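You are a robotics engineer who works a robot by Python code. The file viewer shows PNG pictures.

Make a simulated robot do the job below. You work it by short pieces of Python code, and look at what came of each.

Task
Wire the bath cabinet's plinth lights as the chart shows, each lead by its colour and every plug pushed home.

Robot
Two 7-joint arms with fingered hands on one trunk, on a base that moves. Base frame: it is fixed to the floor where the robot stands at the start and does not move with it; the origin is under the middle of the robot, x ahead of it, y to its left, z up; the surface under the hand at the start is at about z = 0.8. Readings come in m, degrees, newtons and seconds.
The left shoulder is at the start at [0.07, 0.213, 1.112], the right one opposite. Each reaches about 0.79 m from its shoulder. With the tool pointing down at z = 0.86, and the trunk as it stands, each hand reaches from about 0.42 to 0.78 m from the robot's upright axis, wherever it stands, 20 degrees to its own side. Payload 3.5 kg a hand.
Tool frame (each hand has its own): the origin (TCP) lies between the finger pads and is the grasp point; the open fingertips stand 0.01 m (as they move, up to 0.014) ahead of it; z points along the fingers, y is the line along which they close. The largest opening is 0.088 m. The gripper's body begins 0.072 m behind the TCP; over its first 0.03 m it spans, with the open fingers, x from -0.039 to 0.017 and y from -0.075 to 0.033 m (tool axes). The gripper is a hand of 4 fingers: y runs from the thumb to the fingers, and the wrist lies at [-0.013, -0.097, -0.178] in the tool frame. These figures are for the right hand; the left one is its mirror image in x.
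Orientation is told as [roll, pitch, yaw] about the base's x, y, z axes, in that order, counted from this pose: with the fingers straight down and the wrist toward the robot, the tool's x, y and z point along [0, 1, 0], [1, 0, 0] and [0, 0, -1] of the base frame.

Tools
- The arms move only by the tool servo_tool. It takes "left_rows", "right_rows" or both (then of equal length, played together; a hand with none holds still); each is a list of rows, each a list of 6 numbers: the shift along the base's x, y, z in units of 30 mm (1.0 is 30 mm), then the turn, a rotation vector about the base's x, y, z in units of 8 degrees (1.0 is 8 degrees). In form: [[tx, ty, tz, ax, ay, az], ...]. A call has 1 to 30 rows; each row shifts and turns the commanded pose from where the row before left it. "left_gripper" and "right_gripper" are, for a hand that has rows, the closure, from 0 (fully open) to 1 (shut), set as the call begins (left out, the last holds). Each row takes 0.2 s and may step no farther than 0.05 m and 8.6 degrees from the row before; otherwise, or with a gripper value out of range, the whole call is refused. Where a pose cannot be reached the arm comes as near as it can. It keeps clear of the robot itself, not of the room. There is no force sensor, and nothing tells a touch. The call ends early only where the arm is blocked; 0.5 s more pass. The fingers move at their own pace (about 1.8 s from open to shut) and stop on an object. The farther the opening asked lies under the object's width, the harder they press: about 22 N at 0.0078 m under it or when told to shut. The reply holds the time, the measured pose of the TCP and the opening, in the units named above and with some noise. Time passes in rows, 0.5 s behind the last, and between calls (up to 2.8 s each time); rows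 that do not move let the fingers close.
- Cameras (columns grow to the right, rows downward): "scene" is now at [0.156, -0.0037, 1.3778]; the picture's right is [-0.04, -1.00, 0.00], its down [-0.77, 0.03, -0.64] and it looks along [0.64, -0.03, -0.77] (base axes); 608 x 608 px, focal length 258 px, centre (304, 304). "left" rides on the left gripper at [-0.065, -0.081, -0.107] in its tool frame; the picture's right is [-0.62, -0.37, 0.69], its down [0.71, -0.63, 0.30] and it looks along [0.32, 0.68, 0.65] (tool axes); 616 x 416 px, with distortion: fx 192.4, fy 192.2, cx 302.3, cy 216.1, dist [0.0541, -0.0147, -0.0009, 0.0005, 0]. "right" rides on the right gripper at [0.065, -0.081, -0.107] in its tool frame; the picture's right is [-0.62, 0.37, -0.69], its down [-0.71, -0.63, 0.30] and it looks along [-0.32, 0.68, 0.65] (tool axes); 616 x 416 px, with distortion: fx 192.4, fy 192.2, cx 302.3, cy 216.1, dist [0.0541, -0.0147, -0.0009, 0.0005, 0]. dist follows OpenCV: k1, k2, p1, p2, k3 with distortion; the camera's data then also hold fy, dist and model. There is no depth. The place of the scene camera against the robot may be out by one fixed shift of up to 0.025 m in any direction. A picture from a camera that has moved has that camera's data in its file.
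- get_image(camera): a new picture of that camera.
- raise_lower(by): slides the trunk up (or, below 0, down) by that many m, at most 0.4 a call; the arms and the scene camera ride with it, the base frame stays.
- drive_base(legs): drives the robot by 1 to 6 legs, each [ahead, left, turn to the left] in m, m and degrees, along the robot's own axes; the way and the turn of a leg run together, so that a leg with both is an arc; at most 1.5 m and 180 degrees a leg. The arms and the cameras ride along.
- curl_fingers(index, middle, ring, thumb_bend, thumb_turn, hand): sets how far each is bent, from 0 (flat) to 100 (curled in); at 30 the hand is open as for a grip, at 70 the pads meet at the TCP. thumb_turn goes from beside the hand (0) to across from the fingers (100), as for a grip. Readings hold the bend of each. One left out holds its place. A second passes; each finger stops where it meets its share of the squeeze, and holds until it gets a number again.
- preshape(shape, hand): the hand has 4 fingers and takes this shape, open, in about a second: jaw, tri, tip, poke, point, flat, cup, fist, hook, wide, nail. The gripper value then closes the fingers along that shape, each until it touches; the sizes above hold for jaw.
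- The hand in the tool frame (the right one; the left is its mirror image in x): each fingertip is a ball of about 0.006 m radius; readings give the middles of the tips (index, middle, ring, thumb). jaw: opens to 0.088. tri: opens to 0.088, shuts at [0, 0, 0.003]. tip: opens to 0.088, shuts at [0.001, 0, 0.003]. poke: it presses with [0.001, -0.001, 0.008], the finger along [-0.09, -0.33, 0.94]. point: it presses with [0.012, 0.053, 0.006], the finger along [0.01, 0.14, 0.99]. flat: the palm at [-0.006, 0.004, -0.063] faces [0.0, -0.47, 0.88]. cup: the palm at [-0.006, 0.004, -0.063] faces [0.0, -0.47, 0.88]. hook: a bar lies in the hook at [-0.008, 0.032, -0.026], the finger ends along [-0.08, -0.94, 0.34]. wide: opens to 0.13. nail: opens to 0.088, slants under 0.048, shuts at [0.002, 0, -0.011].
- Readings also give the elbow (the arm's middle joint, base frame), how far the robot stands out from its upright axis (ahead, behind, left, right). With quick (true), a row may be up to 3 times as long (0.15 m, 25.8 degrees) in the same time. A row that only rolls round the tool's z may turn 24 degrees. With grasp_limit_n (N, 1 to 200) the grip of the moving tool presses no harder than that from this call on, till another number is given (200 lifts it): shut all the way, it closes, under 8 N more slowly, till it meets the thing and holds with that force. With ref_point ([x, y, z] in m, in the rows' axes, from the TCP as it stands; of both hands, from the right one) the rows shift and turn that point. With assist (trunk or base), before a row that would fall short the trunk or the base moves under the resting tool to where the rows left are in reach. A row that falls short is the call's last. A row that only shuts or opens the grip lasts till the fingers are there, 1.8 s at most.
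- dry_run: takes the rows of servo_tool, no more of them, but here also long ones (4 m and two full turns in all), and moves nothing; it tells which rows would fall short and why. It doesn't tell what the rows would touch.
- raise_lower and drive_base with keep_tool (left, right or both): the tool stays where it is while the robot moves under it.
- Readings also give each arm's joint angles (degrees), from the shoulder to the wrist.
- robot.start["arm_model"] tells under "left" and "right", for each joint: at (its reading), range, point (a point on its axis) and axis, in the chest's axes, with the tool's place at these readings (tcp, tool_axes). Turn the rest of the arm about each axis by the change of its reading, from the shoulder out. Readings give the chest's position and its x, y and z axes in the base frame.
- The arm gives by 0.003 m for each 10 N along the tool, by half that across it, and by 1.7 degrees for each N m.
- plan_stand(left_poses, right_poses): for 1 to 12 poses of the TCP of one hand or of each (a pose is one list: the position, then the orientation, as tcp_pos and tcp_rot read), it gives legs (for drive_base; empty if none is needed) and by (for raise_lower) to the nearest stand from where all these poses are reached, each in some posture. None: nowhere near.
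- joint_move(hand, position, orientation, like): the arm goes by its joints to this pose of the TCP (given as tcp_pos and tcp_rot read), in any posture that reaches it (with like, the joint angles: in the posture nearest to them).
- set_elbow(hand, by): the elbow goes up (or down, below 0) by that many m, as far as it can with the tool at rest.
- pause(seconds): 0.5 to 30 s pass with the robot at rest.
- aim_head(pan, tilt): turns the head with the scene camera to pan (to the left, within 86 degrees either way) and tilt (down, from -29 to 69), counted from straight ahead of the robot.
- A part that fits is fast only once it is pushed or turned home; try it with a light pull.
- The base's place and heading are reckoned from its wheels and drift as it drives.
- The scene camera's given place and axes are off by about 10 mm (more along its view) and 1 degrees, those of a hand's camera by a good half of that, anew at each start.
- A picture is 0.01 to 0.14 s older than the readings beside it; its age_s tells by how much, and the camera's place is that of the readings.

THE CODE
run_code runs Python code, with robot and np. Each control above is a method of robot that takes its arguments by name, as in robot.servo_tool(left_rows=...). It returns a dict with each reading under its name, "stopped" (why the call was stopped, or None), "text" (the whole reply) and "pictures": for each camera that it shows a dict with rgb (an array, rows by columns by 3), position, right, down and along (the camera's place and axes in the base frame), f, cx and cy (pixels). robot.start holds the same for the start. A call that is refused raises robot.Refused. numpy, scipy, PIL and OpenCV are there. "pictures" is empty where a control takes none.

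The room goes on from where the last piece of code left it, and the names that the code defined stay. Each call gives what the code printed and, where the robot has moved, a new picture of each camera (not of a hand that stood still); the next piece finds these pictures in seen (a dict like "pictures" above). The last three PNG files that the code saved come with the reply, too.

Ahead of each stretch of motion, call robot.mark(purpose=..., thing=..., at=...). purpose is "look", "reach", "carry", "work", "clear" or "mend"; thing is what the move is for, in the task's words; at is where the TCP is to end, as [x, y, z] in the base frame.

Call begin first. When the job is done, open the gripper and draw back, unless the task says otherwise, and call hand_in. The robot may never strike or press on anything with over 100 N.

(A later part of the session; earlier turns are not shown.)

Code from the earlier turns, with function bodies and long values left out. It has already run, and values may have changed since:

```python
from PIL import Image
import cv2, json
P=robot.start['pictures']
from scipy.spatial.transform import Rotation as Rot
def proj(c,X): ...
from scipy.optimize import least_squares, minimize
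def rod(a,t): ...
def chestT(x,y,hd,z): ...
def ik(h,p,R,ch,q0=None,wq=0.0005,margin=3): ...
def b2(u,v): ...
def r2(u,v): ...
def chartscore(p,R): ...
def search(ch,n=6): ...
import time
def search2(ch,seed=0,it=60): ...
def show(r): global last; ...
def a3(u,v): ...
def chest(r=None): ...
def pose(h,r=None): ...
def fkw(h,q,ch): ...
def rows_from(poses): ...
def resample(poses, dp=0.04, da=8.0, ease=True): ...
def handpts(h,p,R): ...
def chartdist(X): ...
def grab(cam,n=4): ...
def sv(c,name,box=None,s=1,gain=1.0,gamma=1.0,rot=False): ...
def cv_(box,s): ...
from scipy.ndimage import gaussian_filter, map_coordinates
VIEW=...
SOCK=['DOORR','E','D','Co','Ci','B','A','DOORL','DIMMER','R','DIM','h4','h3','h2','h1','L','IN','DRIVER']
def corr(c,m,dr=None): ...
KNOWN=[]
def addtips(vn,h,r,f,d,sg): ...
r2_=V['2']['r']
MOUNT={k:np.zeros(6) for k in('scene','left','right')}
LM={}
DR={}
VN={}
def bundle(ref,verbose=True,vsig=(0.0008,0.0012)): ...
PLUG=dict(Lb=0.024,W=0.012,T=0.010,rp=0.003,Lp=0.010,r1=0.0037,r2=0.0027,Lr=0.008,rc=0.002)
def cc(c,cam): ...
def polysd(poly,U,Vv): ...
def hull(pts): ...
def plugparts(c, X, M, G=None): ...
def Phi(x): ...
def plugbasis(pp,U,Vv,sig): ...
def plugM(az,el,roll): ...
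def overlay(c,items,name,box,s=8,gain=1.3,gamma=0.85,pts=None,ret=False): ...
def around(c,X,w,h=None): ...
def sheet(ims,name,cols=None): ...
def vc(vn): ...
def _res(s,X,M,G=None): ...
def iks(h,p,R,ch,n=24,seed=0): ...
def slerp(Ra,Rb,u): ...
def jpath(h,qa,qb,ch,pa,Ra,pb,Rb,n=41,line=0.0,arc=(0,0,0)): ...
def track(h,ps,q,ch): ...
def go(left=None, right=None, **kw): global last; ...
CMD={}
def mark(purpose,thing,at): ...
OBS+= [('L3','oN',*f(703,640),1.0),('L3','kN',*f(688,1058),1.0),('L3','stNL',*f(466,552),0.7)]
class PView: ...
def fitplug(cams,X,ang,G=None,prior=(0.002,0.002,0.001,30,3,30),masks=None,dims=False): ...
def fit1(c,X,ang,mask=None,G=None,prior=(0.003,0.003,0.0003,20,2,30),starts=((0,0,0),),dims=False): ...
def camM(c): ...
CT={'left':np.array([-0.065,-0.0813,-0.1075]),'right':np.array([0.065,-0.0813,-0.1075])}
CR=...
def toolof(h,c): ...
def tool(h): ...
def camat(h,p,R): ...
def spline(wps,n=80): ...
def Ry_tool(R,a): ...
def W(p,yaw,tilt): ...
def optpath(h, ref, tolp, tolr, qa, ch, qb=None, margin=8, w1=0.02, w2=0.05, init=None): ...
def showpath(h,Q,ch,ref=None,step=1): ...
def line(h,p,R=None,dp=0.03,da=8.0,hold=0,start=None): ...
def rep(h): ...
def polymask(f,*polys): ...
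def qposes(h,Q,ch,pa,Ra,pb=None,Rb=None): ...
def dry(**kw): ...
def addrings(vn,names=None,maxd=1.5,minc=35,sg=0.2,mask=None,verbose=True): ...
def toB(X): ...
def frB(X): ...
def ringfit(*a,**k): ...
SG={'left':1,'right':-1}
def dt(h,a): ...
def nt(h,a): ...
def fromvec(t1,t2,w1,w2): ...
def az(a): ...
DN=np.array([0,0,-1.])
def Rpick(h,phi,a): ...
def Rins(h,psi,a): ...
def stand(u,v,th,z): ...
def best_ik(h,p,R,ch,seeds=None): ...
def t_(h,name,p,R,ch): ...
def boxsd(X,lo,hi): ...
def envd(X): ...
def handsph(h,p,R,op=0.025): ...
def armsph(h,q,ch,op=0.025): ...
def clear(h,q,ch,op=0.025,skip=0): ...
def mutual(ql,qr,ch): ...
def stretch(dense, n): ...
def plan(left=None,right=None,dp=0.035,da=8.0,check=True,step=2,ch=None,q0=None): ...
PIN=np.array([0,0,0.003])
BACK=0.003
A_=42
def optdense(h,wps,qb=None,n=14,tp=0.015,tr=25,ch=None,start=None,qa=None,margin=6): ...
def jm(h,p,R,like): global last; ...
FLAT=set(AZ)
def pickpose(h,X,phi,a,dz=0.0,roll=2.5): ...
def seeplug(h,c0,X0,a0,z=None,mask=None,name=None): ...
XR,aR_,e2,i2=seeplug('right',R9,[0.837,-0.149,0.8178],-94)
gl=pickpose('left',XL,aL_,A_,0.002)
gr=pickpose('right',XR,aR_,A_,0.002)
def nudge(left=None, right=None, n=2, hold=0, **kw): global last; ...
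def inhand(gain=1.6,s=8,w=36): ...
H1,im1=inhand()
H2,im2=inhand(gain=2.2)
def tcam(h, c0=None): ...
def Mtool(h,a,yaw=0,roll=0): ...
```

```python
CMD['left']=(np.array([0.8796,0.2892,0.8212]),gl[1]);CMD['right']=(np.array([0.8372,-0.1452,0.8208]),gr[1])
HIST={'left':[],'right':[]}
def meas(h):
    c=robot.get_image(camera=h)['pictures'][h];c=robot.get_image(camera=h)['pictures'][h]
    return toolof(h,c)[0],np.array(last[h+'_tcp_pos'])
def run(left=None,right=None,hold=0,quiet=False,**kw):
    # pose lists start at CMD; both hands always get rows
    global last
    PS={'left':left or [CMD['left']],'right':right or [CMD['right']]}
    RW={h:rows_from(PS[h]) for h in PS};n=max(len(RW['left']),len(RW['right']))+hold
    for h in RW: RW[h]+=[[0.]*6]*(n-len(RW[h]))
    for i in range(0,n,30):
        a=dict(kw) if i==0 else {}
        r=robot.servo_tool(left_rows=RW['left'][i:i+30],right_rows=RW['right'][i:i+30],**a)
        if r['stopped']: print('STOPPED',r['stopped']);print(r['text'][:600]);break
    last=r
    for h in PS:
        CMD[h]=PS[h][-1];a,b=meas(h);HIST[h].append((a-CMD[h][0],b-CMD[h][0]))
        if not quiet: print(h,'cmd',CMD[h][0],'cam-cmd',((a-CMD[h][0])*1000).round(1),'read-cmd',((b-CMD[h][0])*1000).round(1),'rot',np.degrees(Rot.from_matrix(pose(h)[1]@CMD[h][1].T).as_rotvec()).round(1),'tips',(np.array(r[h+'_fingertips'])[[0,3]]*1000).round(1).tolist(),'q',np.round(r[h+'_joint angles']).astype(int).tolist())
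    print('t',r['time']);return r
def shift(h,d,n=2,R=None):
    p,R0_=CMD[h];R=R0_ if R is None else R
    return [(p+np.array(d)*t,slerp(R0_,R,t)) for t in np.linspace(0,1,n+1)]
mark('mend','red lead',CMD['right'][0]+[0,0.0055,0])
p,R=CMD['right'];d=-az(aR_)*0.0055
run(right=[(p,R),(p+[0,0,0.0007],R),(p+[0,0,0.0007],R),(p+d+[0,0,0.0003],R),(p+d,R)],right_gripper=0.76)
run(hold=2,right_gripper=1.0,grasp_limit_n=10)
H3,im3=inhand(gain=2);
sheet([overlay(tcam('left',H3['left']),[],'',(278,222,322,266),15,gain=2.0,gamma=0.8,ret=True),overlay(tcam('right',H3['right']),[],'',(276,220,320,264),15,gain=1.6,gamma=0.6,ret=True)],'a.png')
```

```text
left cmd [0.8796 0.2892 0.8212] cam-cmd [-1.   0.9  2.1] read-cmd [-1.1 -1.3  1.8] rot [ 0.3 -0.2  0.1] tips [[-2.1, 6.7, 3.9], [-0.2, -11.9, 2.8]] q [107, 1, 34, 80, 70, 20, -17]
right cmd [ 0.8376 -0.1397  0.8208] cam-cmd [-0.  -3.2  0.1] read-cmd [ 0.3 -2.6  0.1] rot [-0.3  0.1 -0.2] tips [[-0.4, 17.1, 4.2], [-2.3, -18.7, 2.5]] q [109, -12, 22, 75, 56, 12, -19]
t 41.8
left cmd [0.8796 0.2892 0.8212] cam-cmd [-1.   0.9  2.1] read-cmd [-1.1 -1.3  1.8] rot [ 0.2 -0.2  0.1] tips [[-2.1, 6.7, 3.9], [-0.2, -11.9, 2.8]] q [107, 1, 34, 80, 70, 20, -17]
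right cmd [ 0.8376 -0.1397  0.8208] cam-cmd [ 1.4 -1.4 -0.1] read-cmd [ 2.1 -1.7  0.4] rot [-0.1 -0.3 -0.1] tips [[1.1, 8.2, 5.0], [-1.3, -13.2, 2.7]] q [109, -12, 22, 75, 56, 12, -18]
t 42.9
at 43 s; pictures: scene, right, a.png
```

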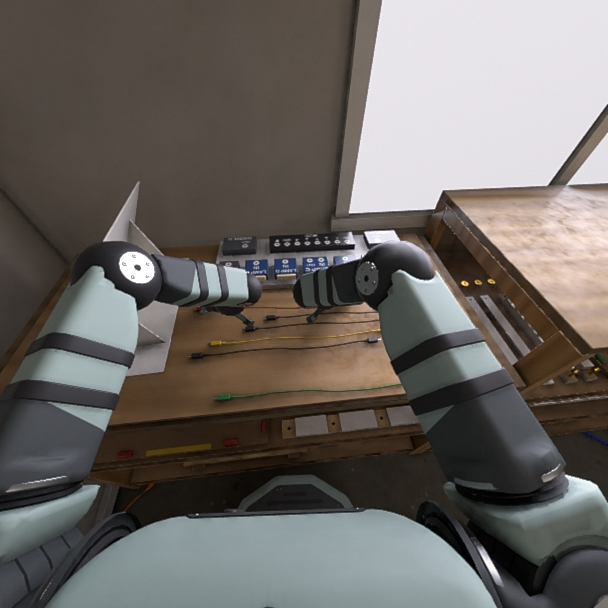

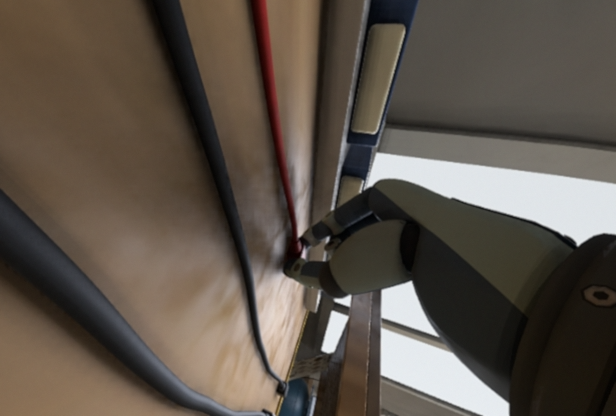

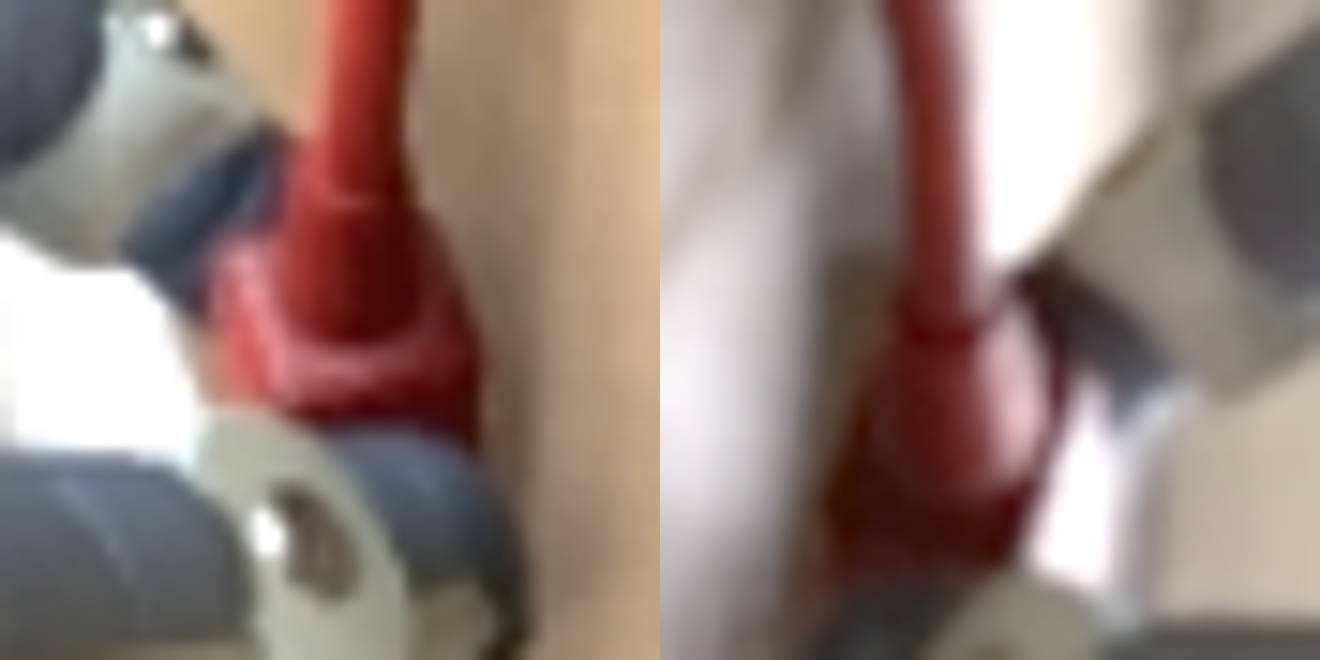

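```python
def plan(left=None,right=None,dp=0.035,da=8.0,check=True,ch=None,q0=None,op=0.02):
    D={h:spline([CMD[h]]+w if not isinstance(w,tuple) else list(w),100) for h,w in(('left',left),('right',right)) if w is not None}
    n=max(len(resample(d,dp,da))-1 for d in D.values());PS={h:stretch(d,n) for h,d in D.items()}
    if check:
        ch=ch or chest();Qs={};Es={}
        for h in('left','right'):
            qq=np.array((q0 or {}).get(h,last[h+'_joint angles']))
            if h in PS: Qs[h],Es[h]=track(h,PS[h],qq,ch)
            else: Qs[h]=np.tile(qq,(n+1,1))
        for h in PS:
            cl=[clear(h,q,ch,op,skip=2)+(i,) for i,q in enumerate(Qs[h])]
            I=lambda a:np.round(a).astype(int).tolist()
            print(h,'rows',n,'ikerr',Es[h].max(0).round(3),'clear',min(cl[1:]),'end',cl[-1][:3],'q',I(Qs[h][-1]),'min',I(Qs[h].min(0)),'max',I(Qs[h].max(0)))
        print('mutual',min((mutual(a,b,ch),i) for i,(a,b) in enumerate(zip(Qs['left'],Qs['right']))))
        plan.Q=Qs
    return PS
def dry(**kw):
    t=robot.dry_run(**{k+'_rows':rows_from(v)[:30] for k,v in kw.items()})['text'];t='\n'.join(l for l in t.split('\n') if 'fingertips at' not in l);print(t);return t.startswith('every')
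def Bp(u,v,z): return frB([u,v,z])
def RI(h,psi,a=None): return Rins(h,psi-6.4,a or A_)
fl_=(Bp(0.86,0.165,0.93),RI('left',-90));fr_=(Bp(0.86,-0.005,0.93),RI('right',90))
def liftway(h,fin,inw):
    p,R=CMD[h]
    return [(p+[0,0,0.02]+inw*0.004,R),(p+(fin[0]-p)*0.22+[0,0,0.05],slerp(R,fin[1],0.4)),fin]
PS=plan(left=liftway('left',fl_,az(-96)),right=liftway('right',fr_,az(84)))
print([round(float(np.linalg.norm(a[0]-b[0])),3) for a,b in zip(PS['left'],PS['right'])])
if dry(**PS):
    mark('carry','red lead',LM['IN']+[0,0,0.018])
    run(**PS)
    H4={h:grab(h,6) for h in('left','right')};S4=grab('scene',4)
```

```text
left rows 14 ikerr [0.    0.001] clear (0.006, 'chart', 19, 14) end (0.006, 'chart', 19) q [104, 34, 63, 90, 15, 5, -11] min [104, 1, 33, 79, 15, 5, -22] max [121, 36, 63, 94, 70, 20, -11]
right rows 14 ikerr [0.    0.001] clear (0.028, 'table', 3, 1) end (0.083, 'mods', 8) q [110, 41, 47, 81, 2, -18, -17] min [109, -12, 22, 74, 2, -18, -24] max [125, 41, 47, 88, 56, 11, -17]
mutual (0.025, 1)
[0.431, 0.424, 0.41, 0.402, 0.394, 0.386, 0.376, 0.359, 0.339, 0.314, 0.287, 0.256, 0.223, 0.188, 0.17]
every row is in reach
left cmd [0.873  0.0681 0.93  ] cam-cmd [-0.7 -0.1 -0.7] read-cmd [-2.9 -1.6  1. ] rot [0.2 0.2 0.3] tips [[-1.1, 8.5, 4.2], [1.3, -12.1, 1.7]] q [104, 34, 64, 92, 16, 7, -11]
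right cmd [ 0.8541 -0.1008  0.93  ] cam-cmd [-0.8  0.1 -0.8] read-cmd [-0.4 -1.2 -1.7] rot [ 0.1  0.2 -0.3] tips [[1.4, 8.0, 4.2], [0.0, -12.2, 2.9]] q [111, 42, 46, 82, 1, -17, -16]
t 47.0
at 47 s; pictures: scene, right, left
```

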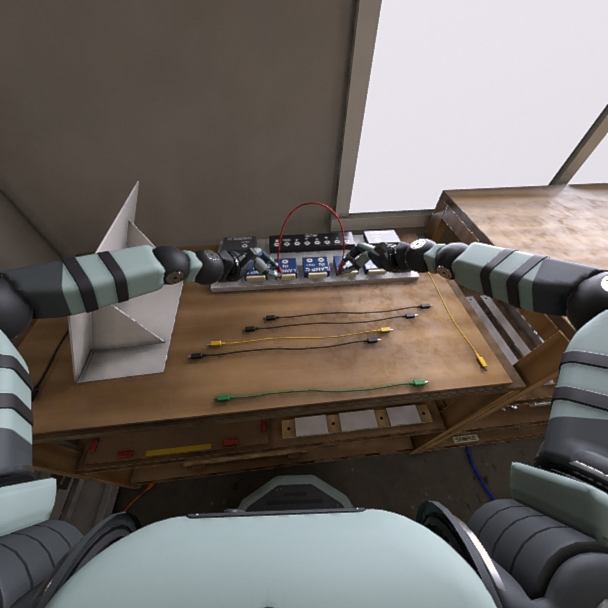

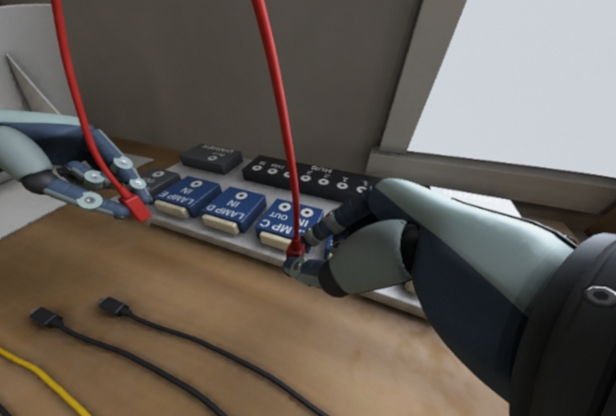

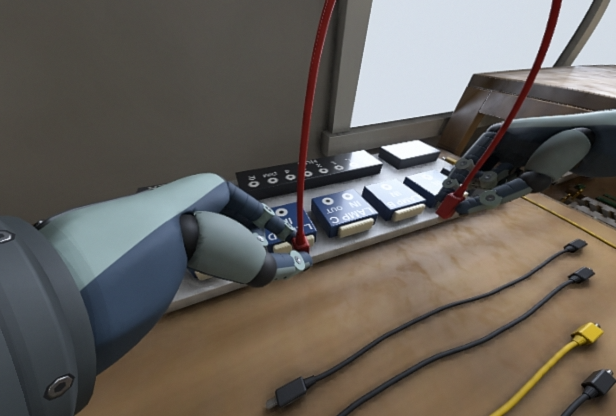

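```python
for h in H4: H4[h]['cmd']=CMD[h]
VIEW.update(L11=(H4['left'],'left',1),R11=(H4['right'],'right',1),S11=(S4,'scene',1))
for vn in('L11','R11','S11'): addrings(vn,maxd=3)
ims=[]
for h,o in(('left','right'),('right','left')):
    c=cc(H4[o],o);p,R=CMD[h];X=p+R@(PIN+[0,-0.002,0]+dt(h,A_)*BACK);M=R@Mtool(h,A_)
    ims.append(overlay(c,[plugparts(c,X,M)],'',around(c,X,34),10,gain=1.8,gamma=0.8,ret=True))
ims+=[overlay(tcam('left',H4['left']),[],'',(265,215,333,283),10,gain=2.0,gamma=0.8,ret=True),overlay(tcam('right',H4['right']),[],'',(265,215,333,283),10,gain=1.8,gamma=0.7,ret=True)]
sheet(ims,'a.png',2)
```

```text
L11 [('DOORR', [7.5, -2.4], 5, 2, '--'), ('E', [7.2, -5.3], 16, 14, '--'), ('D', [-0.0, 0.1], 94, 28, '--'), ('Co', [-0.0, 0.2], 111, 14, 'ok'), ('Ci', [2.5, 0.7], 526, 10000, '--'), ('B', [-0.5, 0.2], 10, 1, '--'), ('A', [-1.0, 0.4], 7, 1, '--'), ('DOORL', [2.9, 5.4], -3, 6, '--'), ('DIMMER', [12.1, -4.4], 2, 0, '--'), ('R', [0.2, 0.2], 120, 10, 'ok'), ('DIM', [0.3, 0.2], 126, 7, 'ok'), ('h4', [0.1, 0.3], 127, 9, 'ok'), ('h3', [0.5, 0.3], 116, 19, '--'), ('h2', [0.0, 0.3], 124, 12, 'ok'), ('h1', [0.0, 0.5], 89, 17, '--'), ('L', [1.8, -0.4], 35, 10000, '--'), ('IN', [0.6, 0.4], 2, 1, '--'), ('DRIVER', [-1.1, 0.7], 37, 10000, '--')]
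R11 [('DOORR', [-0.5, -0.5], 87, 3, 'ok'), ('E', [-0.4, -0.5], 102, 2, 'ok'), ('D', [-0.2, -0.4], 113, 5, 'ok'), ('Co', [0.1, -0.4], 127, 5, 'ok'), ('Ci', [0.2, -0.4], 129, 5, 'ok'), ('B', [-10.2, -8.2], 17, 10000, '--'), ('A', [-0.9, -0.2], 5, 2, '--'), ('DOORL', [-4.0, -6.9], 6, 2, '--'), ('DIMMER', [-0.3, -0.5], 91, 4, 'ok'), ('R', [-0.1, -0.5], 119, 5, 'ok'), ('DIM', [-0.0, -0.5], 128, 6, 'ok'), ('h4', [-2.1, -0.4], -53, 10000, '--'), ('h3', [0.2, -0.4], 130, 7, 'ok'), ('h2', [0.4, -0.7], 131, 5, 'ok'), ('h1', [0.5, -0.5], 133, 5, 'ok'), ('L', [-1.5, -1.1], 31, 10000, '--'), ('IN', [-5.7, 3.9], -4, 3, '--'), ('DRIVER', [2.3, -6.3], -23829, 10000, '--')]
S11 [('DOORR', [-0.5, 0.9], -98, 10000, '--'), ('E', [-1.7, 1.5], 46, 10000, '--'), ('D', [-0.2, 0.0], 129, 8, 'ok'), ('Co', [-0.2, 0.0], 133, 9, 'ok'), ('Ci', [-0.1, -0.1], 149, 10, 'ok'), ('B', [3.4, 2.9], -5135, 10000, '--'), ('A', [-0.8, -0.4], -28, 6, '--'), ('DOORL', [-1.4, -3.8], 99, 19, '--'), ('DIMMER', [-0.2, -0.1], 103, 5, 'ok'), ('R', [-0.4, 0.0], 90, 25, '--'), ('DIM', [-0.2, -0.0], 163, 10, 'ok'), ('h4', [-0.2, -0.0], 171, 8, 'ok'), ('h3', [-0.2, 0.1], 175, 9, 'ok'), ('h2', [-0.2, -0.1], 178, 8, 'ok'), ('h1', [-0.2, 0.1], 155, 10, 'ok'), ('L', [-0.2, -0.2], 141, 10, 'ok'), ('IN', [3.4, 0.6], 238, 20, '--'), ('DRIVER', [-0.1, -0.0], 32, 7, '--')]
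at 47 s; pictures: a.png
```

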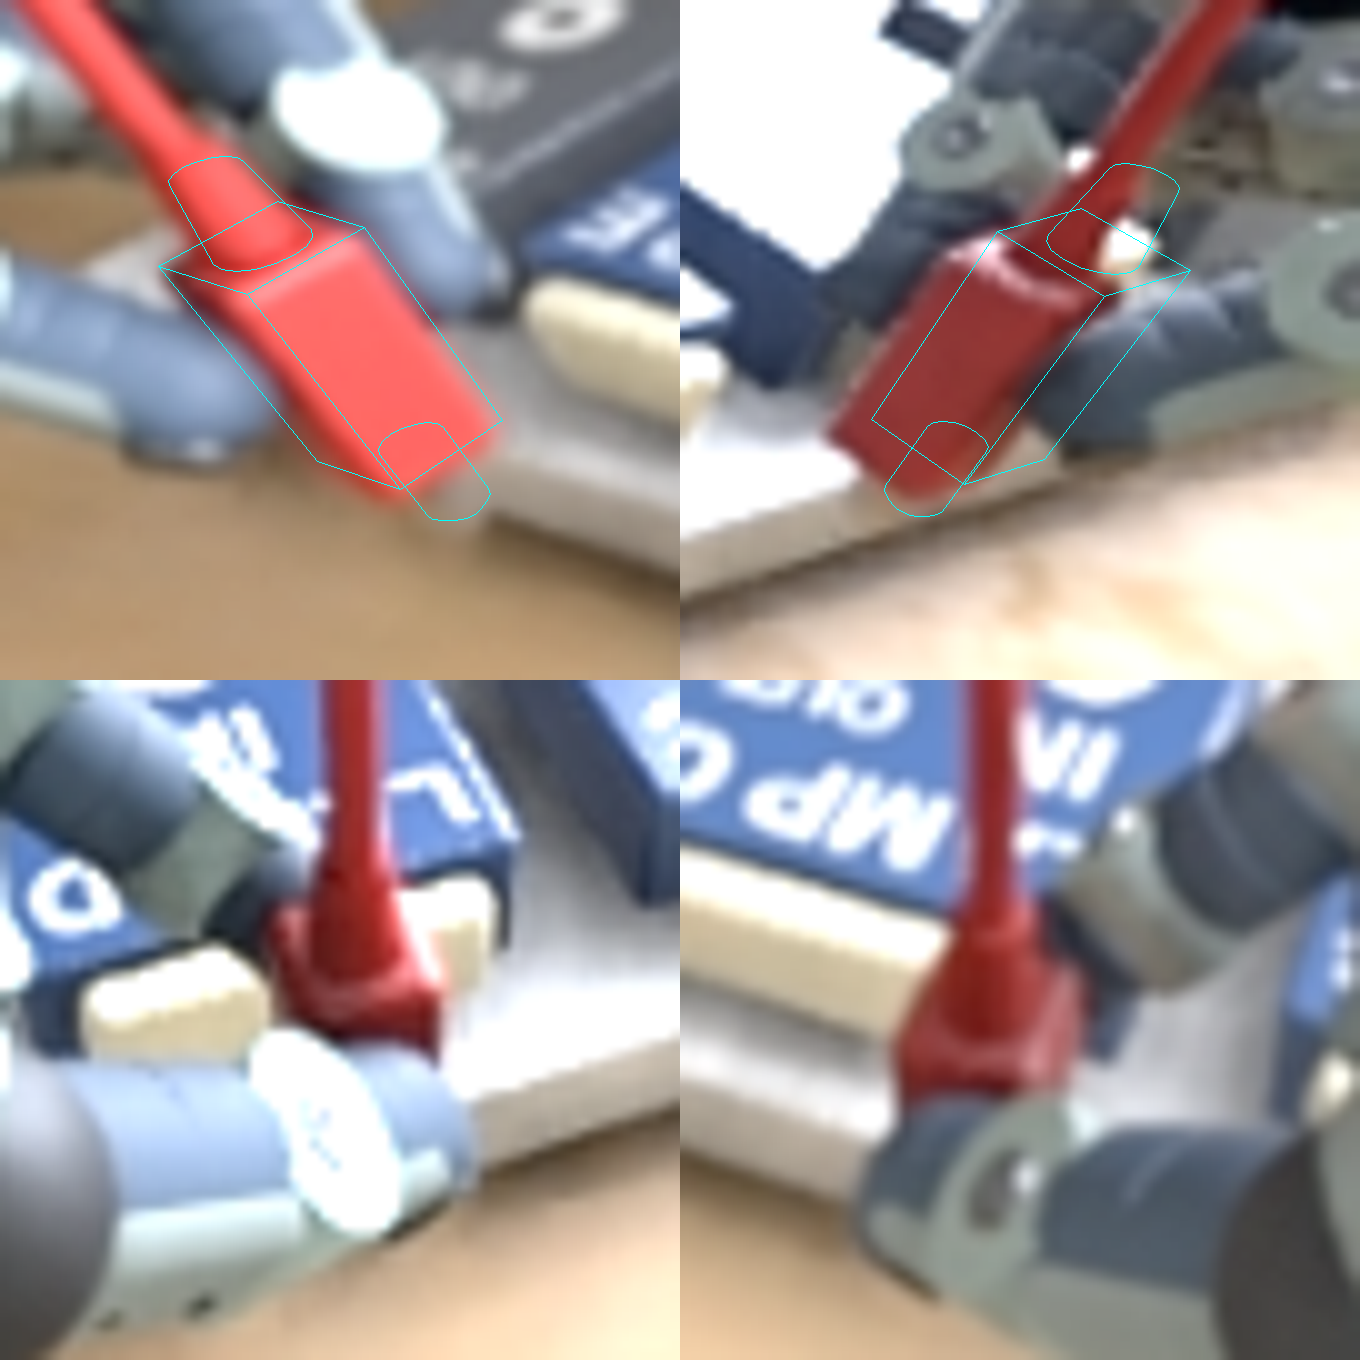

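```python
IDEAL=dict(DOORR=(-.09,.27),E=(-.09,.185),D=(-.09,.095),Co=(-.09,.018),Ci=(-.09,-.018),B=(-.09,-.095),A=(-.09,-.185),DOORL=(-.09,-.27),DIMMER=(0,.225),R=(0,.119),DIM=(0,.085),h4=(0,.051),h3=(0,.017),h2=(0,-.017),h1=(0,-.051),L=(0,-.085),IN=(0,-.119),DRIVER=(0,-.225))
OBS[:]=[o for o in OBS if not(o[0]=='R1' and o[1]=='R')]
bundle(1,verbose=False,vsig=(0.0012,0.002))
for k in MOUNT: print(k,(MOUNT[k][:3]*1000).round(1),np.degrees(MOUNT[k][3:]).round(2))
for v in('L9','R9','L11','R11'): print(v,(VN[v][:3]*1000).round(1),np.degrees(VN[v][3:]).round(2))
def sockets(b):
    Rz=Rot.from_rotvec([0,0,b[3]]).as_matrix();return {n:np.array(b[:3])+Rz@[p[0],p[1],0] for n,p in IDEAL.items()}
def f_(x):
    Rz=Rot.from_rotvec([0,0,x[3]]).as_matrix();return np.concatenate([x[:3]+Rz@[p[0]*x[4],p[1]*x[5],0]-LM[n] for n,p in IDEAL.items()])
s=least_squares(f_,[1.07,-0.07,0.857,-0.11,1,1]);print(s.x,np.degrees(s.x[3]));print((s.fun.reshape(-1,3)*1000).round(1).tolist())
BOARD=s.x[:4].copy()
```

```text
scene [ 16.8   7.8 -38.3] [ 0.31 -0.03 -0.87]
left [ 8.4  3.8 -2.1] [-0.02  0.39 -0.79]
right [-3.6  0.6  3.6] [0.22 0.51 0.09]
L9 [-0.1  0.   0. ] [-0. -0.  0.]
R9 [-0.5 -1.8 -0.2] [ 0.02 -0.01 -0.  ]
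L11 [-0.1 -0.  -0.6] [ 0.02 -0.01 -0.02]
R11 [-0.1  0.3  1.3] [-0.04 -0.01  0.02]
[ 1.0684 -0.0695  0.858  -0.1142  0.9887  0.9984] -6.5447196367713065
[[-0.1, -0.0, -0.1], [-0.1, -0.0, -0.1], [-0.1, 0.0, 0.0], [0.1, 0.2, -0.0], [-0.0, 0.1, 0.1], [0.3, 0.4, -0.1], [0.1, -0.1, -0.1], [-0.0, -0.2, -0.0], [0.0, -0.1, 0.0], [0.0, -0.1, 0.0], [0.0, -0.1, 0.0], [0.1, -0.1, 0.1], [-0.1, -0.1, 0.2], [0.1, 0.0, 0.1], [0.5, -0.0, -0.2], [0.6, 0.1, 0.0], [-1.3, 0.4, 0.1], [0.1, -0.4, -0.1]]
at 47 s; pictures: none, as the robot has not moved
```

```python
for n in IDEAL:
    if IDEAL[n][0]<0: IDEAL[n]=(-0.089,IDEAL[n][1])
OBS[:]=[o for o in OBS if not(o[1] in('IN',) )]
TIP=[]  # (cam, tool point, u, v, sig)
for vn,X,u,v,sg in KNOWN:
    if vn in('L2','R1','L3'):
        h=VIEW[vn][1];r_={'L2':r2_,'R1':r2_}.get(vn)
        if r_ is not None: p,R=pose(h,r_);TIP.append((h,R.T@(X-p),u,v,1.5))
for i,(t_,uv) in enumerate(zip([[-0.0055,0.0226,0.0035],[0.0089,0.0223,0.0031],[0.0224,0.0233,0.0001],[-0.0005,-0.0223,0.0023]],[(443,380),(372,455),(283,518),(572,705)])): TIP.append(('left',np.array(t_),*cv_((230,170),7)(*uv),1.5))
KNOWN[:]=[k for k in KNOWN if k[0] in('S0','S1')]
def nomcam(h):
    c=dict(P[h]);c['position']=CT[h].copy();c['right'],c['down'],c['along']=CR[h].T;return c
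BOARDS={}
def bundle(verbose=True,vsig=(0.0012,0.002)):
    # every stand has its own board pose; landmarks other than sockets are kept in the frame of stand 1
    views=sorted({o[0] for o in OBS}|{o[0] for o in KNOWN});lms=sorted({o[1] for o in OBS}-set(SOCK))
    stands=sorted({VIEW[v][2] for v in views}-{1})
    x0=np.r_[MOUNT['scene'],MOUNT['left'],MOUNT['right'],BOARD,np.concatenate([DR.get(s,np.zeros(3)) for s in stands]+[np.zeros(0)]),np.concatenate([VN.get(v,np.zeros(6)) for v in views]),np.concatenate([LM[n] for n in lms])]
    li={n:i for i,n in enumerate(SOCK+lms)}
    ob={v:[o for o in OBS if o[0]==v] for v in views};kn={v:[o for o in KNOWN if o[0]==v] for v in views}
    oi={v:(np.array([li[o[1]] for o in ob[v]],int),np.array([o[2:4] for o in ob[v]]).reshape(-1,2),np.array([o[4] for o in ob[v]])) for v in views}
    pi=[li[n] for n in lms if n in FLAT]
    def unpack(x):
        M=dict(scene=x[:6],left=x[6:12],right=x[12:18]);b=x[18:22];k=22
        D={s:x[k+3*i:k+3*i+3] for i,s in enumerate(stands)};k+=3*len(stands);D[1]=np.zeros(3)
        N={v:x[k+6*i:k+6*i+6] for i,v in enumerate(views)};k+=6*len(views);so=sockets(b)
        return M,b,D,N,np.vstack([[so[n] for n in SOCK],x[k:].reshape(-1,3)])
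    def res(x,rep=False):
        M,b,D,N,X=unpack(x);out=[]
        for v in views:
            c,cam,st=VIEW[v];i,uv,sg=oi[v]
            if len(i):
                e=proj(corr(c,M[cam]+N[v],D[st]),X[i]).reshape(-1,2)-uv;out.append((e/sg[:,None]).ravel())
                if rep: print(v,np.sqrt((e**2).mean()).round(2),(N[v][:3]*1000).round(1),np.degrees(N[v][3:]).round(2),end=' | ')
            if kn[v]:
                e=proj(corr(c,M[cam]+N[v]),np.array([o[1] for o in kn[v]])).reshape(-1,2)-np.array([o[2:4] for o in kn[v]]);out.append((e/1.5).ravel())
            out.append(N[v]/np.repeat(vsig,3))
        for h in('left','right'):
            T=[t for t in TIP if t[0]==h];e=proj(corr(nomcam(h),M[h]),np.array([t[1] for t in T]))-np.array([t[2:4] for t in T]);out.append((e/np.array([t[4] for t in T])[:,None]).ravel())
            out.append(M[h]/np.repeat([0.005,0.008],3))
        out.append(M['scene']/np.repeat([0.02,0.014],3))
        for s in stands: out.append(D[s]/[0.02,0.02,0.02])
        out.append((X[pi,2]-0.8178)/0.0004)
        return np.concatenate(out)
    s=least_squares(res,x0,loss='soft_l1',x_scale=0.001,max_nfev=15)
    M,b,D,N,X=unpack(s.x);MOUNT.update(M);DR.update(D);VN.update(N);LM.update({n:X[i] for n,i in li.items()});BOARD[:]=b
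    if verbose: res(s.x,True);print()
    for k in M: print(k,(M[k][:3]*1000).round(1),np.degrees(M[k][3:]).round(2))
    print('board',b,np.degrees(b[3]))
bundle()
# ---- edge fit
def gradimg(c,sig=0.5):
    if '_g' not in c or c['_g'][0] is not c['rgb']:
        I=np.sqrt(np.clip(np.asarray(c['rgb'],float),0,None)+6)*16
        c['_g']=(c['rgb'],[gaussian_filter(I[...,k],sig) for k in range(3)])
    return c['_g'][1]
def plugedges(c,X,M,G=None,inset=0.0003):
    # sample points (3D) and 3D tangents of visible edges
    G=G or PLUG;hs=np.array([G['Lb'],G['W'],G['T']])/2;o=c['position'];pts=[];tan=[];wt=[]
    vis=lambda ax,sg:np.dot(o-(X+M[:,ax]*sg*hs[ax]),M[:,ax]*sg)>0
    for e in range(3):
        i,j=[k for k in range(3) if k!=e]
        for si in(-1,1):
            for sj in(-1,1):
                nv=int(vis(i,si))+int(vis(j,sj))
                if nv==0: continue
                for t in np.linspace(-hs[e]+.0015,hs[e]-.0015,14 if e==0 else 6):
                    q=np.zeros(3);q[e]=t;q[i]=si*(hs[i]-inset);q[j]=sj*(hs[j]-inset)
                    pts.append(q);tan.append(np.eye(3)[e]);wt.append(1.0 if nv==1 else 0.4)
    v=M.T@(o-X);n=np.cross([1,0,0],v);n/=np.linalg.norm(n)
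    for sg in(-1,1):
        for t in np.linspace(0.1,0.95,6):
            pts.append(np.array([-hs[0]-G['Lr']*t,0,0])+n*sg*(G['r1']+(G['r2']-G['r1'])*t));tan.append(np.array([G['Lr'],0,0])+n*sg*(G['r1']-G['r2']));wt.append(0.8)
        for t in np.linspace(0.003,0.012,5):
            pts.append(np.array([-hs[0]-G['Lr']-t,0,0])+n*sg*G['rc']);tan.append(np.array([1.,0,0]));wt.append(0.6)
        for t in np.linspace(0.1,0.85,6):
            pts.append(np.array([hs[0]+G['Lp']*t,0,0])+n*sg*G['rp']);tan.append(np.array([1.,0,0]));wt.append(0.8)
    pts=np.array(pts);tan=np.array(tan);tan/=np.linalg.norm(tan,axis=1)[:,None];wt=np.array(wt)
    # self occlusion: march to the camera
    d=v-pts;d/=np.linalg.norm(d,axis=1)[:,None];keep=np.ones(len(pts),bool)
    for s_ in np.arange(0.002,0.035,0.001):
        q=pts+d*s_;rr=np.hypot(q[:,1],q[:,2]);b=-hs[0]-q[:,0]
        keep&=~((np.abs(q)<hs-0.0004).all(1)|((b>0)&(b<G['Lr'])&(rr<G['r1']+(G['r2']-G['r1'])*b/G['Lr']-0.0002))|((b>=G['Lr'])&(rr<G['rc']-0.0002)))
    return pts[keep],tan[keep],wt[keep]
def occluded(o,Xw,sph):
    d=Xw-o;L_=np.linalg.norm(d,axis=1);d=d/L_[:,None];m=np.zeros(len(Xw),bool)
    for c_,r_ in sph:
        t=(c_-o)@d.T;dist=np.linalg.norm(c_-o-d*t[:,None],axis=1);m|=(dist<r_)&(t<L_-0.001)&(t>0)
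    return m
def fingersph(h,p,R,yc=-0.0018):
    s=SG[h]*-1;S_=[([0,yc-.0102,.002],.0072),([0,yc-.0125,-.004],.0075),([0,yc-.015,-.010],.0095),([0,yc-.017,-.018],.009),([0,yc-.02,-.027],.009),([0,yc+.0102,.004],.0065),([0,yc+.013,-.003],.007),([0,yc+.016,-.01],.008),([0,yc+.02,-.02],.008)]
    return [(p+R@np.array(a),r_) for a,r_ in S_]
def edgescore(c,X,M,E):
    pts,tan,wt=E;Pw=X+pts@M.T;uv=proj(c,Pw);t2=proj(c,Pw+tan@M.T*1e-4)-uv;t2/=np.linalg.norm(t2,axis=1)[:,None];n=np.stack([-t2[:,1],t2[:,0]],1)*0.6
    g2=0
    for I in gradimg(c):
        a=map_coordinates(I,[uv[:,1]+n[:,1],uv[:,0]+n[:,0]],order=1,mode='nearest');b=map_coordinates(I,[uv[:,1]-n[:,1],uv[:,0]-n[:,0]],order=1,mode='nearest');g2=g2+(a-b)**2
    return (wt*np.log1p(g2/12**2)).sum()
def plugtool(h,x):
    # x: pinch-plane offsets (along axis b, y, normal n) in mm, pivot a, yaw, roll in deg
    M=Mtool(h,x[3],x[4],x[5]);X=PIN+M[:,0]*x[0]/1000+np.array([0,x[1]/1000,0])+nt(h,x[3])*x[2]/1000
    return X,M
def fithand(h,views,x0=None,sig=(3,1.2,1.5,6,4,8),starts=6,seed=0):
    # views: list of (camera in the frame of tool h)
    x0=np.array([3,-1.8,0,A_,0,0.]) if x0 is None else np.array(x0,float);sig=np.array(sig,float);rs=np.random.default_rng(seed);best=None
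    for k in range(starts):
        x=x0+(rs.normal(size=6)*sig*0.6 if k else 0)
        for it in range(2):
            X,M=plugtool(h,x);Es=[]
            for c in views:
                pts,tan,wt=plugedges(c,X,M);m=~occluded(c['position'],X+pts@M.T,fingersph(h,np.zeros(3),np.eye(3),x[1]/1000));Es.append((pts[m],tan[m],wt[m]))
            tot=sum(E[2].sum() for E in Es)
            f=lambda z:-sum(edgescore(c,*plugtool(h,x0+z*sig),E) for c,E in zip(views,Es))/tot*100+0.5*z@z*2
            s=minimize(f,(x-x0)/sig,method='L-BFGS-B',options=dict(eps=0.03,maxiter=30));x=x0+s.x*sig
        if best is None or s.fun<best[0]: best=(s.fun,x)
    return best[1],best[0]
def intool(c,p,R):
    c=dict(c);c['position']=R.T@(c['position']-p)
    for k in('right','down','along'): c[k]=R.T@c[k]
    return c
def toolfromcal(h,c):
    # tool pose from a refined (calibrated) camera pose
    t=tcam(h);R=camM(c)@camM(t).T;return c['position']-R@t['position'],R
PLUG.update(r1=0.0038,r2=0.0028,rc=0.0019)
CAM={'left':vc('L11'),'right':vc('R11')};INH={};ims=[]
t=time.time()
for h,o in(('left','right'),('right','left')):
    p,R=toolfromcal(h,CAM[h]);print(h,'true-cmd',((p-CMD[h][0])*1000).round(1),np.degrees(Rot.from_matrix(R@CMD[h][1].T).as_rotvec()).round(2))
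    vs=[intool(CAM[h],p,R),intool(CAM[o],p,R)]
    x,sc=fithand(h,vs);INH[h]=x;X,M=plugtool(h,x);print(x.round(1),sc,'pin tip',((X+M[:,0]*0.0215)*1000).round(1))
    for c in vs: ims.append(overlay(c,[plugparts(c,X,M)],'',around(c,X-M[:,0]*0.003,28),12,gain=1.7,gamma=0.8,ret=True))
print(time.time()-t);sheet(ims,'a.png',2)
```

```text
L0 0.08 [-0.1 -0.   0.3] [-0.01  0.   -0.01] | L1 0.15 [ 0.2  0.5 -0.8] [-0.08 -0.   -0.07] | L11 0.05 [ 0.1 -0.2 -0.4] [ 0.04  0.01 -0.01] | L2 0.37 [-0.  -0.6 -1. ] [ 0.04 -0.03  0.02] | L3 0.56 [ 0.4 -0.1  0.6] [-0.    0.01 -0.01] | L7 0.18 [0.3 0.3 0.6] [-0.02  0.01  0.05] | L8 0.12 [ 0.1 -0.3 -0.7] [0.05 0.02 0.  ] | L9 0.01 [-0.1 -0.2  0. ] [ 0. -0. -0.] | R0 0.07 [ 0.8  0.1 -1.2] [ 0.07  0.01 -0.01] | R1 0.07 [-0.3  0.7  0.6] [-0.06  0.06 -0.03] | R11 0.05 [0.1 0.1 1. ] [-0.02 -0.01  0.01] | R7 0.09 [ 0.  -0.4 -0.8] [0.   0.02 0.07] | R8 0.08 [-0.1  0.5 -1. ] [ 0.02 -0.02 -0.04] | R9 0.09 [-0.4 -1.5 -0.1] [ 0.01 -0.01  0.  ] | S0 0.1 [-1.   0.1 -0.4] [ 0.   -0.07  0.  ] | S1 0.13 [ 0.4  0.1 -0. ] [ 0.01  0.01 -0.01] | S11 0.06 [0.2 0.  0.2] [ 0.    0.03 -0.  ] | S7 0.1 [ 0.3 -0.2  0.2] [-0.01  0.02 -0.  ] | 
scene [ 15.7   8.  -38.9] [ 0.33  0.05 -0.84]
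left [ 8.   4.1 -2.1] [ 0.02  0.43 -0.77]
right [-3.8  0.5  3.2] [0.16 0.61 0.11]
board [ 1.0687 -0.07    0.858  -0.115 ] -6.588717962970213
left true-cmd [-0.8 -0.2 -0.2] [0.23 0.14 0.16]
[ 3.3 -1.3  0.3 41.8  1.2  3.8] -197.0088014268551 pin tip [18.3 -0.8 19.8]
right true-cmd [-0.2  0.2 -1.6] [ 0.09  0.1  -0.34]
[ 4.2  0.3  1.7 43.9 -0.9  1. ] -204.01399295005317 pin tip [-17.3  -0.1  22.1]
6.87139368057251
at 47 s; pictures: a.png
```

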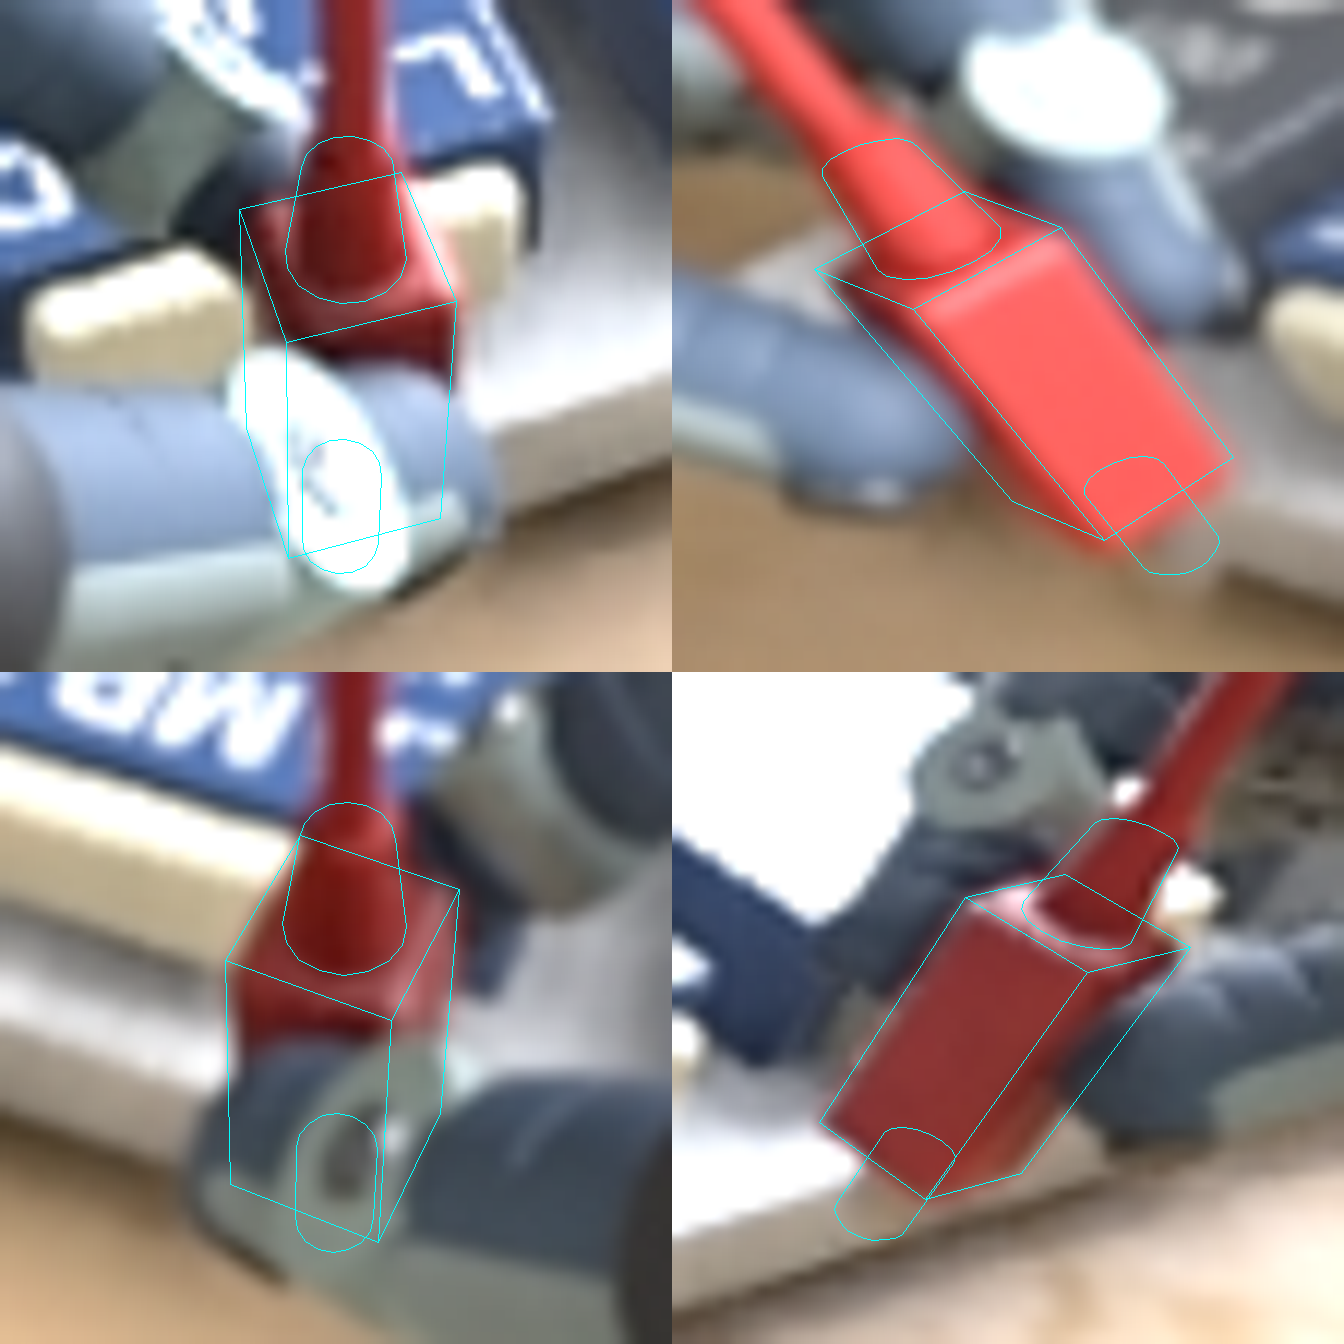

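```python
def basenow():
    x,y,hd=last['robot x, y, heading'];b=toB([x,y,0]);return b[0],b[1],hd+6.4,last['chest position'][2]
def simdrive(goal,keep=('left','right'),n=8,q0=None,cmd=None,b0=None,verbose=True):
    b0=np.array(b0 if b0 is not None else basenow());goal=np.array(goal,float);cmd=cmd or CMD
    q={h:np.array((q0 or {}).get(h,last[h+'_joint angles'])) for h in('left','right')};worst={h:(9,) for h in q};err={h:0 for h in q};mu=9
    for t in np.linspace(0,1,n+1):
        ch=stand(*(b0+(goal-b0)*t))
        for h in q:
            if h in keep: q[h],e,ea=ik(h,*cmd[h],ch,q[h],wq=0.002);err[h]=max(err[h],e)
            worst[h]=min(worst[h],clear(h,q[h],ch,skip=2)+(t,))
        mu=min(mu,mutual(q['left'],q['right'],ch))
    if verbose:
        for h in q: print(' drive',h,'err',round(err[h],3),worst[h],q[h].round(0))
    return q,ch
def pintip(h,x=None):
    X,M=plugtool(h,INH[h] if x is None else x);return X+M[:,0]*(PLUG['Lb']/2+PLUG['Lp']),M[:,0]
def inspose(h,sock,psi,dz,x=None):
    # tool pose with the pin tip dz above the socket, the plug upright
    tip,d=pintip(h,x);n=nt(h,A_);n=n-d*(n@d);n/=np.linalg.norm(n)
    R=fromvec(d,n,DN,az(psi-6.4));return (LM[sock] if isinstance(sock,str) else np.array(sock))+[0,0,dz]-R@tip,R
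print(basenow())
for goal in((0.24,0.0,-22,1.097),(0.24,-0.05,-22,1.097),(0.24,-0.05,-28,1.097)):
    print(goal);q,ch=simdrive(goal)
    tl_=inspose('left','IN',-60,0.03);tr_=(Bp(0.90,-0.20,0.95),RI('right',60))
    PS=plan(left=[tl_],right=[tr_],ch=ch,q0=q)
    print(ik('left',*inspose('left','IN',-60,-0.01),ch,plan.Q['left'][-1]))
```

```text
(np.float64(0.23626425794302525), np.float64(0.17321561828724227), -3.4000000000000004, 1.0985)
(0.24, 0.0, -22, 1.097)
 drive left err 0.0 (0.005, 'chart', 19, np.float64(0.0)) [117.  92.  59. 103.  30.  -9. -36.]
 drive right err 0.0 (0.083, 'mods', 8, np.float64(0.0)) [100.  -8.  58.  55.   6. -15.  -6.]
left rows 10 ikerr [0.    0.002] clear (0.048, 'mods', 7, 9) end (0.048, 'mods', 7) q [94, 23, 66, 42, 28, 11, 4] min [94, 23, 58, 42, 20, -9, -36] max [117, 92, 66, 103, 30, 15, 4]
right rows 10 ikerr [0.    0.001] clear (0.084, 'mods', 8, 1) end (0.09, 'mods', 7) q [105, 9, 57, 65, 15, 1, 4] min [100, -8, 57, 55, 6, -15, -6] max [105, 9, 58, 65, 15, 1, 4]
mutual (0.144, 4)
(array([89.1019, 20.9635, 64.9965, 38.1695, 23.7181, 10.4197,  3.8687]), np.float64(1.1824140887662945e-07), np.float64(1.527154139847596e-05))
(0.24, -0.05, -22, 1.097)
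 drive left err 0.0 (0.005, 'chart', 19, np.float64(0.0)) [118.  96.  62.  97.  34. -16. -42.]
 drive right err 0.0 (0.083, 'mods', 8, np.float64(0.0)) [ 99. -15.  59.  50.   8. -14.  -3.]
left rows 10 ikerr [0.    0.001] clear (0.048, 'mods', 7, 9) end (0.048, 'mods', 7) q [96, 32, 65, 50, 26, 11, 2] min [96, 32, 58, 50, 20, -16, -42] max [118, 96, 65, 97, 34, 13, 2]
right rows 10 ikerr [0.    0.001] clear (0.084, 'mods', 8, 1) end (0.09, 'mods', 7) q [105, 4, 58, 65, 18, 5, 8] min [99, -15, 58, 50, 8, -14, -3] max [105, 4, 59, 65, 18, 5, 8]
mutual (0.144, 4)
(array([90.7653, 30.3826, 64.4584, 47.6184, 21.5696, 11.436 ,  2.1532]), np.float64(7.798863668444755e-08), np.float64(2.1200589114597342e-05))
(0.24, -0.05, -28, 1.097)
 drive left err 0.0 (0.005, 'chart', 19, np.float64(0.0)) [116. 106.  69.  99.  42. -15. -46.]
 drive right err 0.011 (0.083, 'mods', 8, np.float64(0.0)) [ 88. -18.  84.  46.  24.  -6. -30.]
left rows 10 ikerr [0.    0.001] clear (0.048, 'mods', 7, 9) end (0.048, 'mods', 7) q [98, 44, 65, 61, 27, 16, 2] min [98, 44, 60, 61, 22, -15, -46] max [116, 106, 69, 99, 42, 16, 2]
right rows 10 ikerr [0.011 4.042] clear (0.086, 'mods', 7, 3) end (0.09, 'mods', 7) q [93, -3, 84, 52, 30, 7, -17] min [88, -18, 81, 42, 24, -9, -31] max [93, -3, 84, 52, 30, 7, -17]
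mutual (0.144, 4)
(array([92.8687, 42.7049, 63.9683, 58.3708, 21.5277, 16.1037,  2.2489]), np.float64(6.138080503845031e-08), np.float64(2.9475536141474852e-05))
at 47 s; pictures: none, as the robot has not moved
```

```python
STAND=[1]
def drive(u,v,th,keep=None):
    global last
    x,y,hd=last['robot x, y, heading'];g=frB([u,v,0]);dth=th-6.4-hd;a=np.radians(hd+dth/2)
    d=np.array([g[0]-x,g[1]-y]);leg=np.array([d[0]*np.cos(a)+d[1]*np.sin(a),-d[0]*np.sin(a)+d[1]*np.cos(a)])/np.sinc(dth/360)
    kw={'keep_tool':keep} if keep else {}
    c0=chest();r=robot.drive_base(legs=[[float(leg[0]),float(leg[1]),float(dth)]],**kw);last=r;STAND[0]+=1
    print('drive',leg.round(3),round(dth,1),'t',r['time'],'stopped',r['stopped'],np.round(basenow(),3))
    for h in('left','right'):
        a_,b_=meas(h);p=(a_+b_)/2;R=slerp(pose(h)[1],tool(h)[1],0.5)
        print(' ',h,'moved',((p-CMD[h][0])*1000).round(1),np.degrees(Rot.from_matrix(R@CMD[h][1].T).as_rotvec()).round(1),'q',r[h+'_joint angles']);CMD[h]=(p,R)
    return r
mark('carry','red lead',LM['IN']+[0,0,0.018])
drive(0.237,-0.03,-22,'both');
```

```text
drive [ 0.046 -0.199] -18.6 t 52.1 stopped None [  0.234  -0.03  -22.      1.096]
  left moved [ 0.  -1.6  0.1] [ 0.4  0.1 -0. ] q [123.2, 95.3, 57.5, 100.5, 35.3, -12.1, -40.1]
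  right moved [ 2.1  0.  -1. ] [ 0.1  0.  -0.2] q [100.2, -12.2, 58.3, 52.6, 7.3, -13.8, -3.6]
at 52 s; pictures: scene
```

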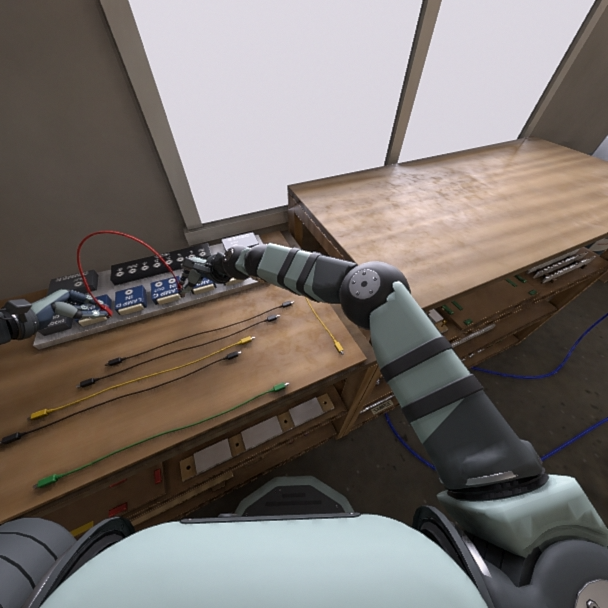

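```python
def bw(a,b,z=0.0):
    Rz=Rot.from_rotvec([0,0,BOARD[3]]).as_matrix();return BOARD[:3]+np.stack([a,b,np.zeros_like(a)+z],-1)@Rz.T
def wb(X): return (np.array(X)-BOARD[:3])@Rot.from_rotvec([0,0,BOARD[3]]).as_matrix()
def topview(c,a0=-0.17,a1=0.07,b0=-0.33,b1=0.33,res=0.0005,z=0.0):
    A,B=np.meshgrid(np.arange(a1,a0,-res),np.arange(b1,b0,-res),indexing='ij');X=bw(A,B,z)
    uv=proj(c,X.reshape(-1,3)).reshape(*A.shape,2).astype(np.float32)
    im=cv2.remap(np.asarray(c['rgb'],np.float32),uv[...,0],uv[...,1],cv2.INTER_CUBIC)
    im[((X-c['position'])@c['along'])<0.02]=0
    return np.clip(im,0,255)
ims=[Image.fromarray(topview(vc(v)).astype(np.uint8)) for v in('R8','R11','L11')]
sheet(ims,'a.png',1)
```

```text
at 52 s; pictures: a.png
```

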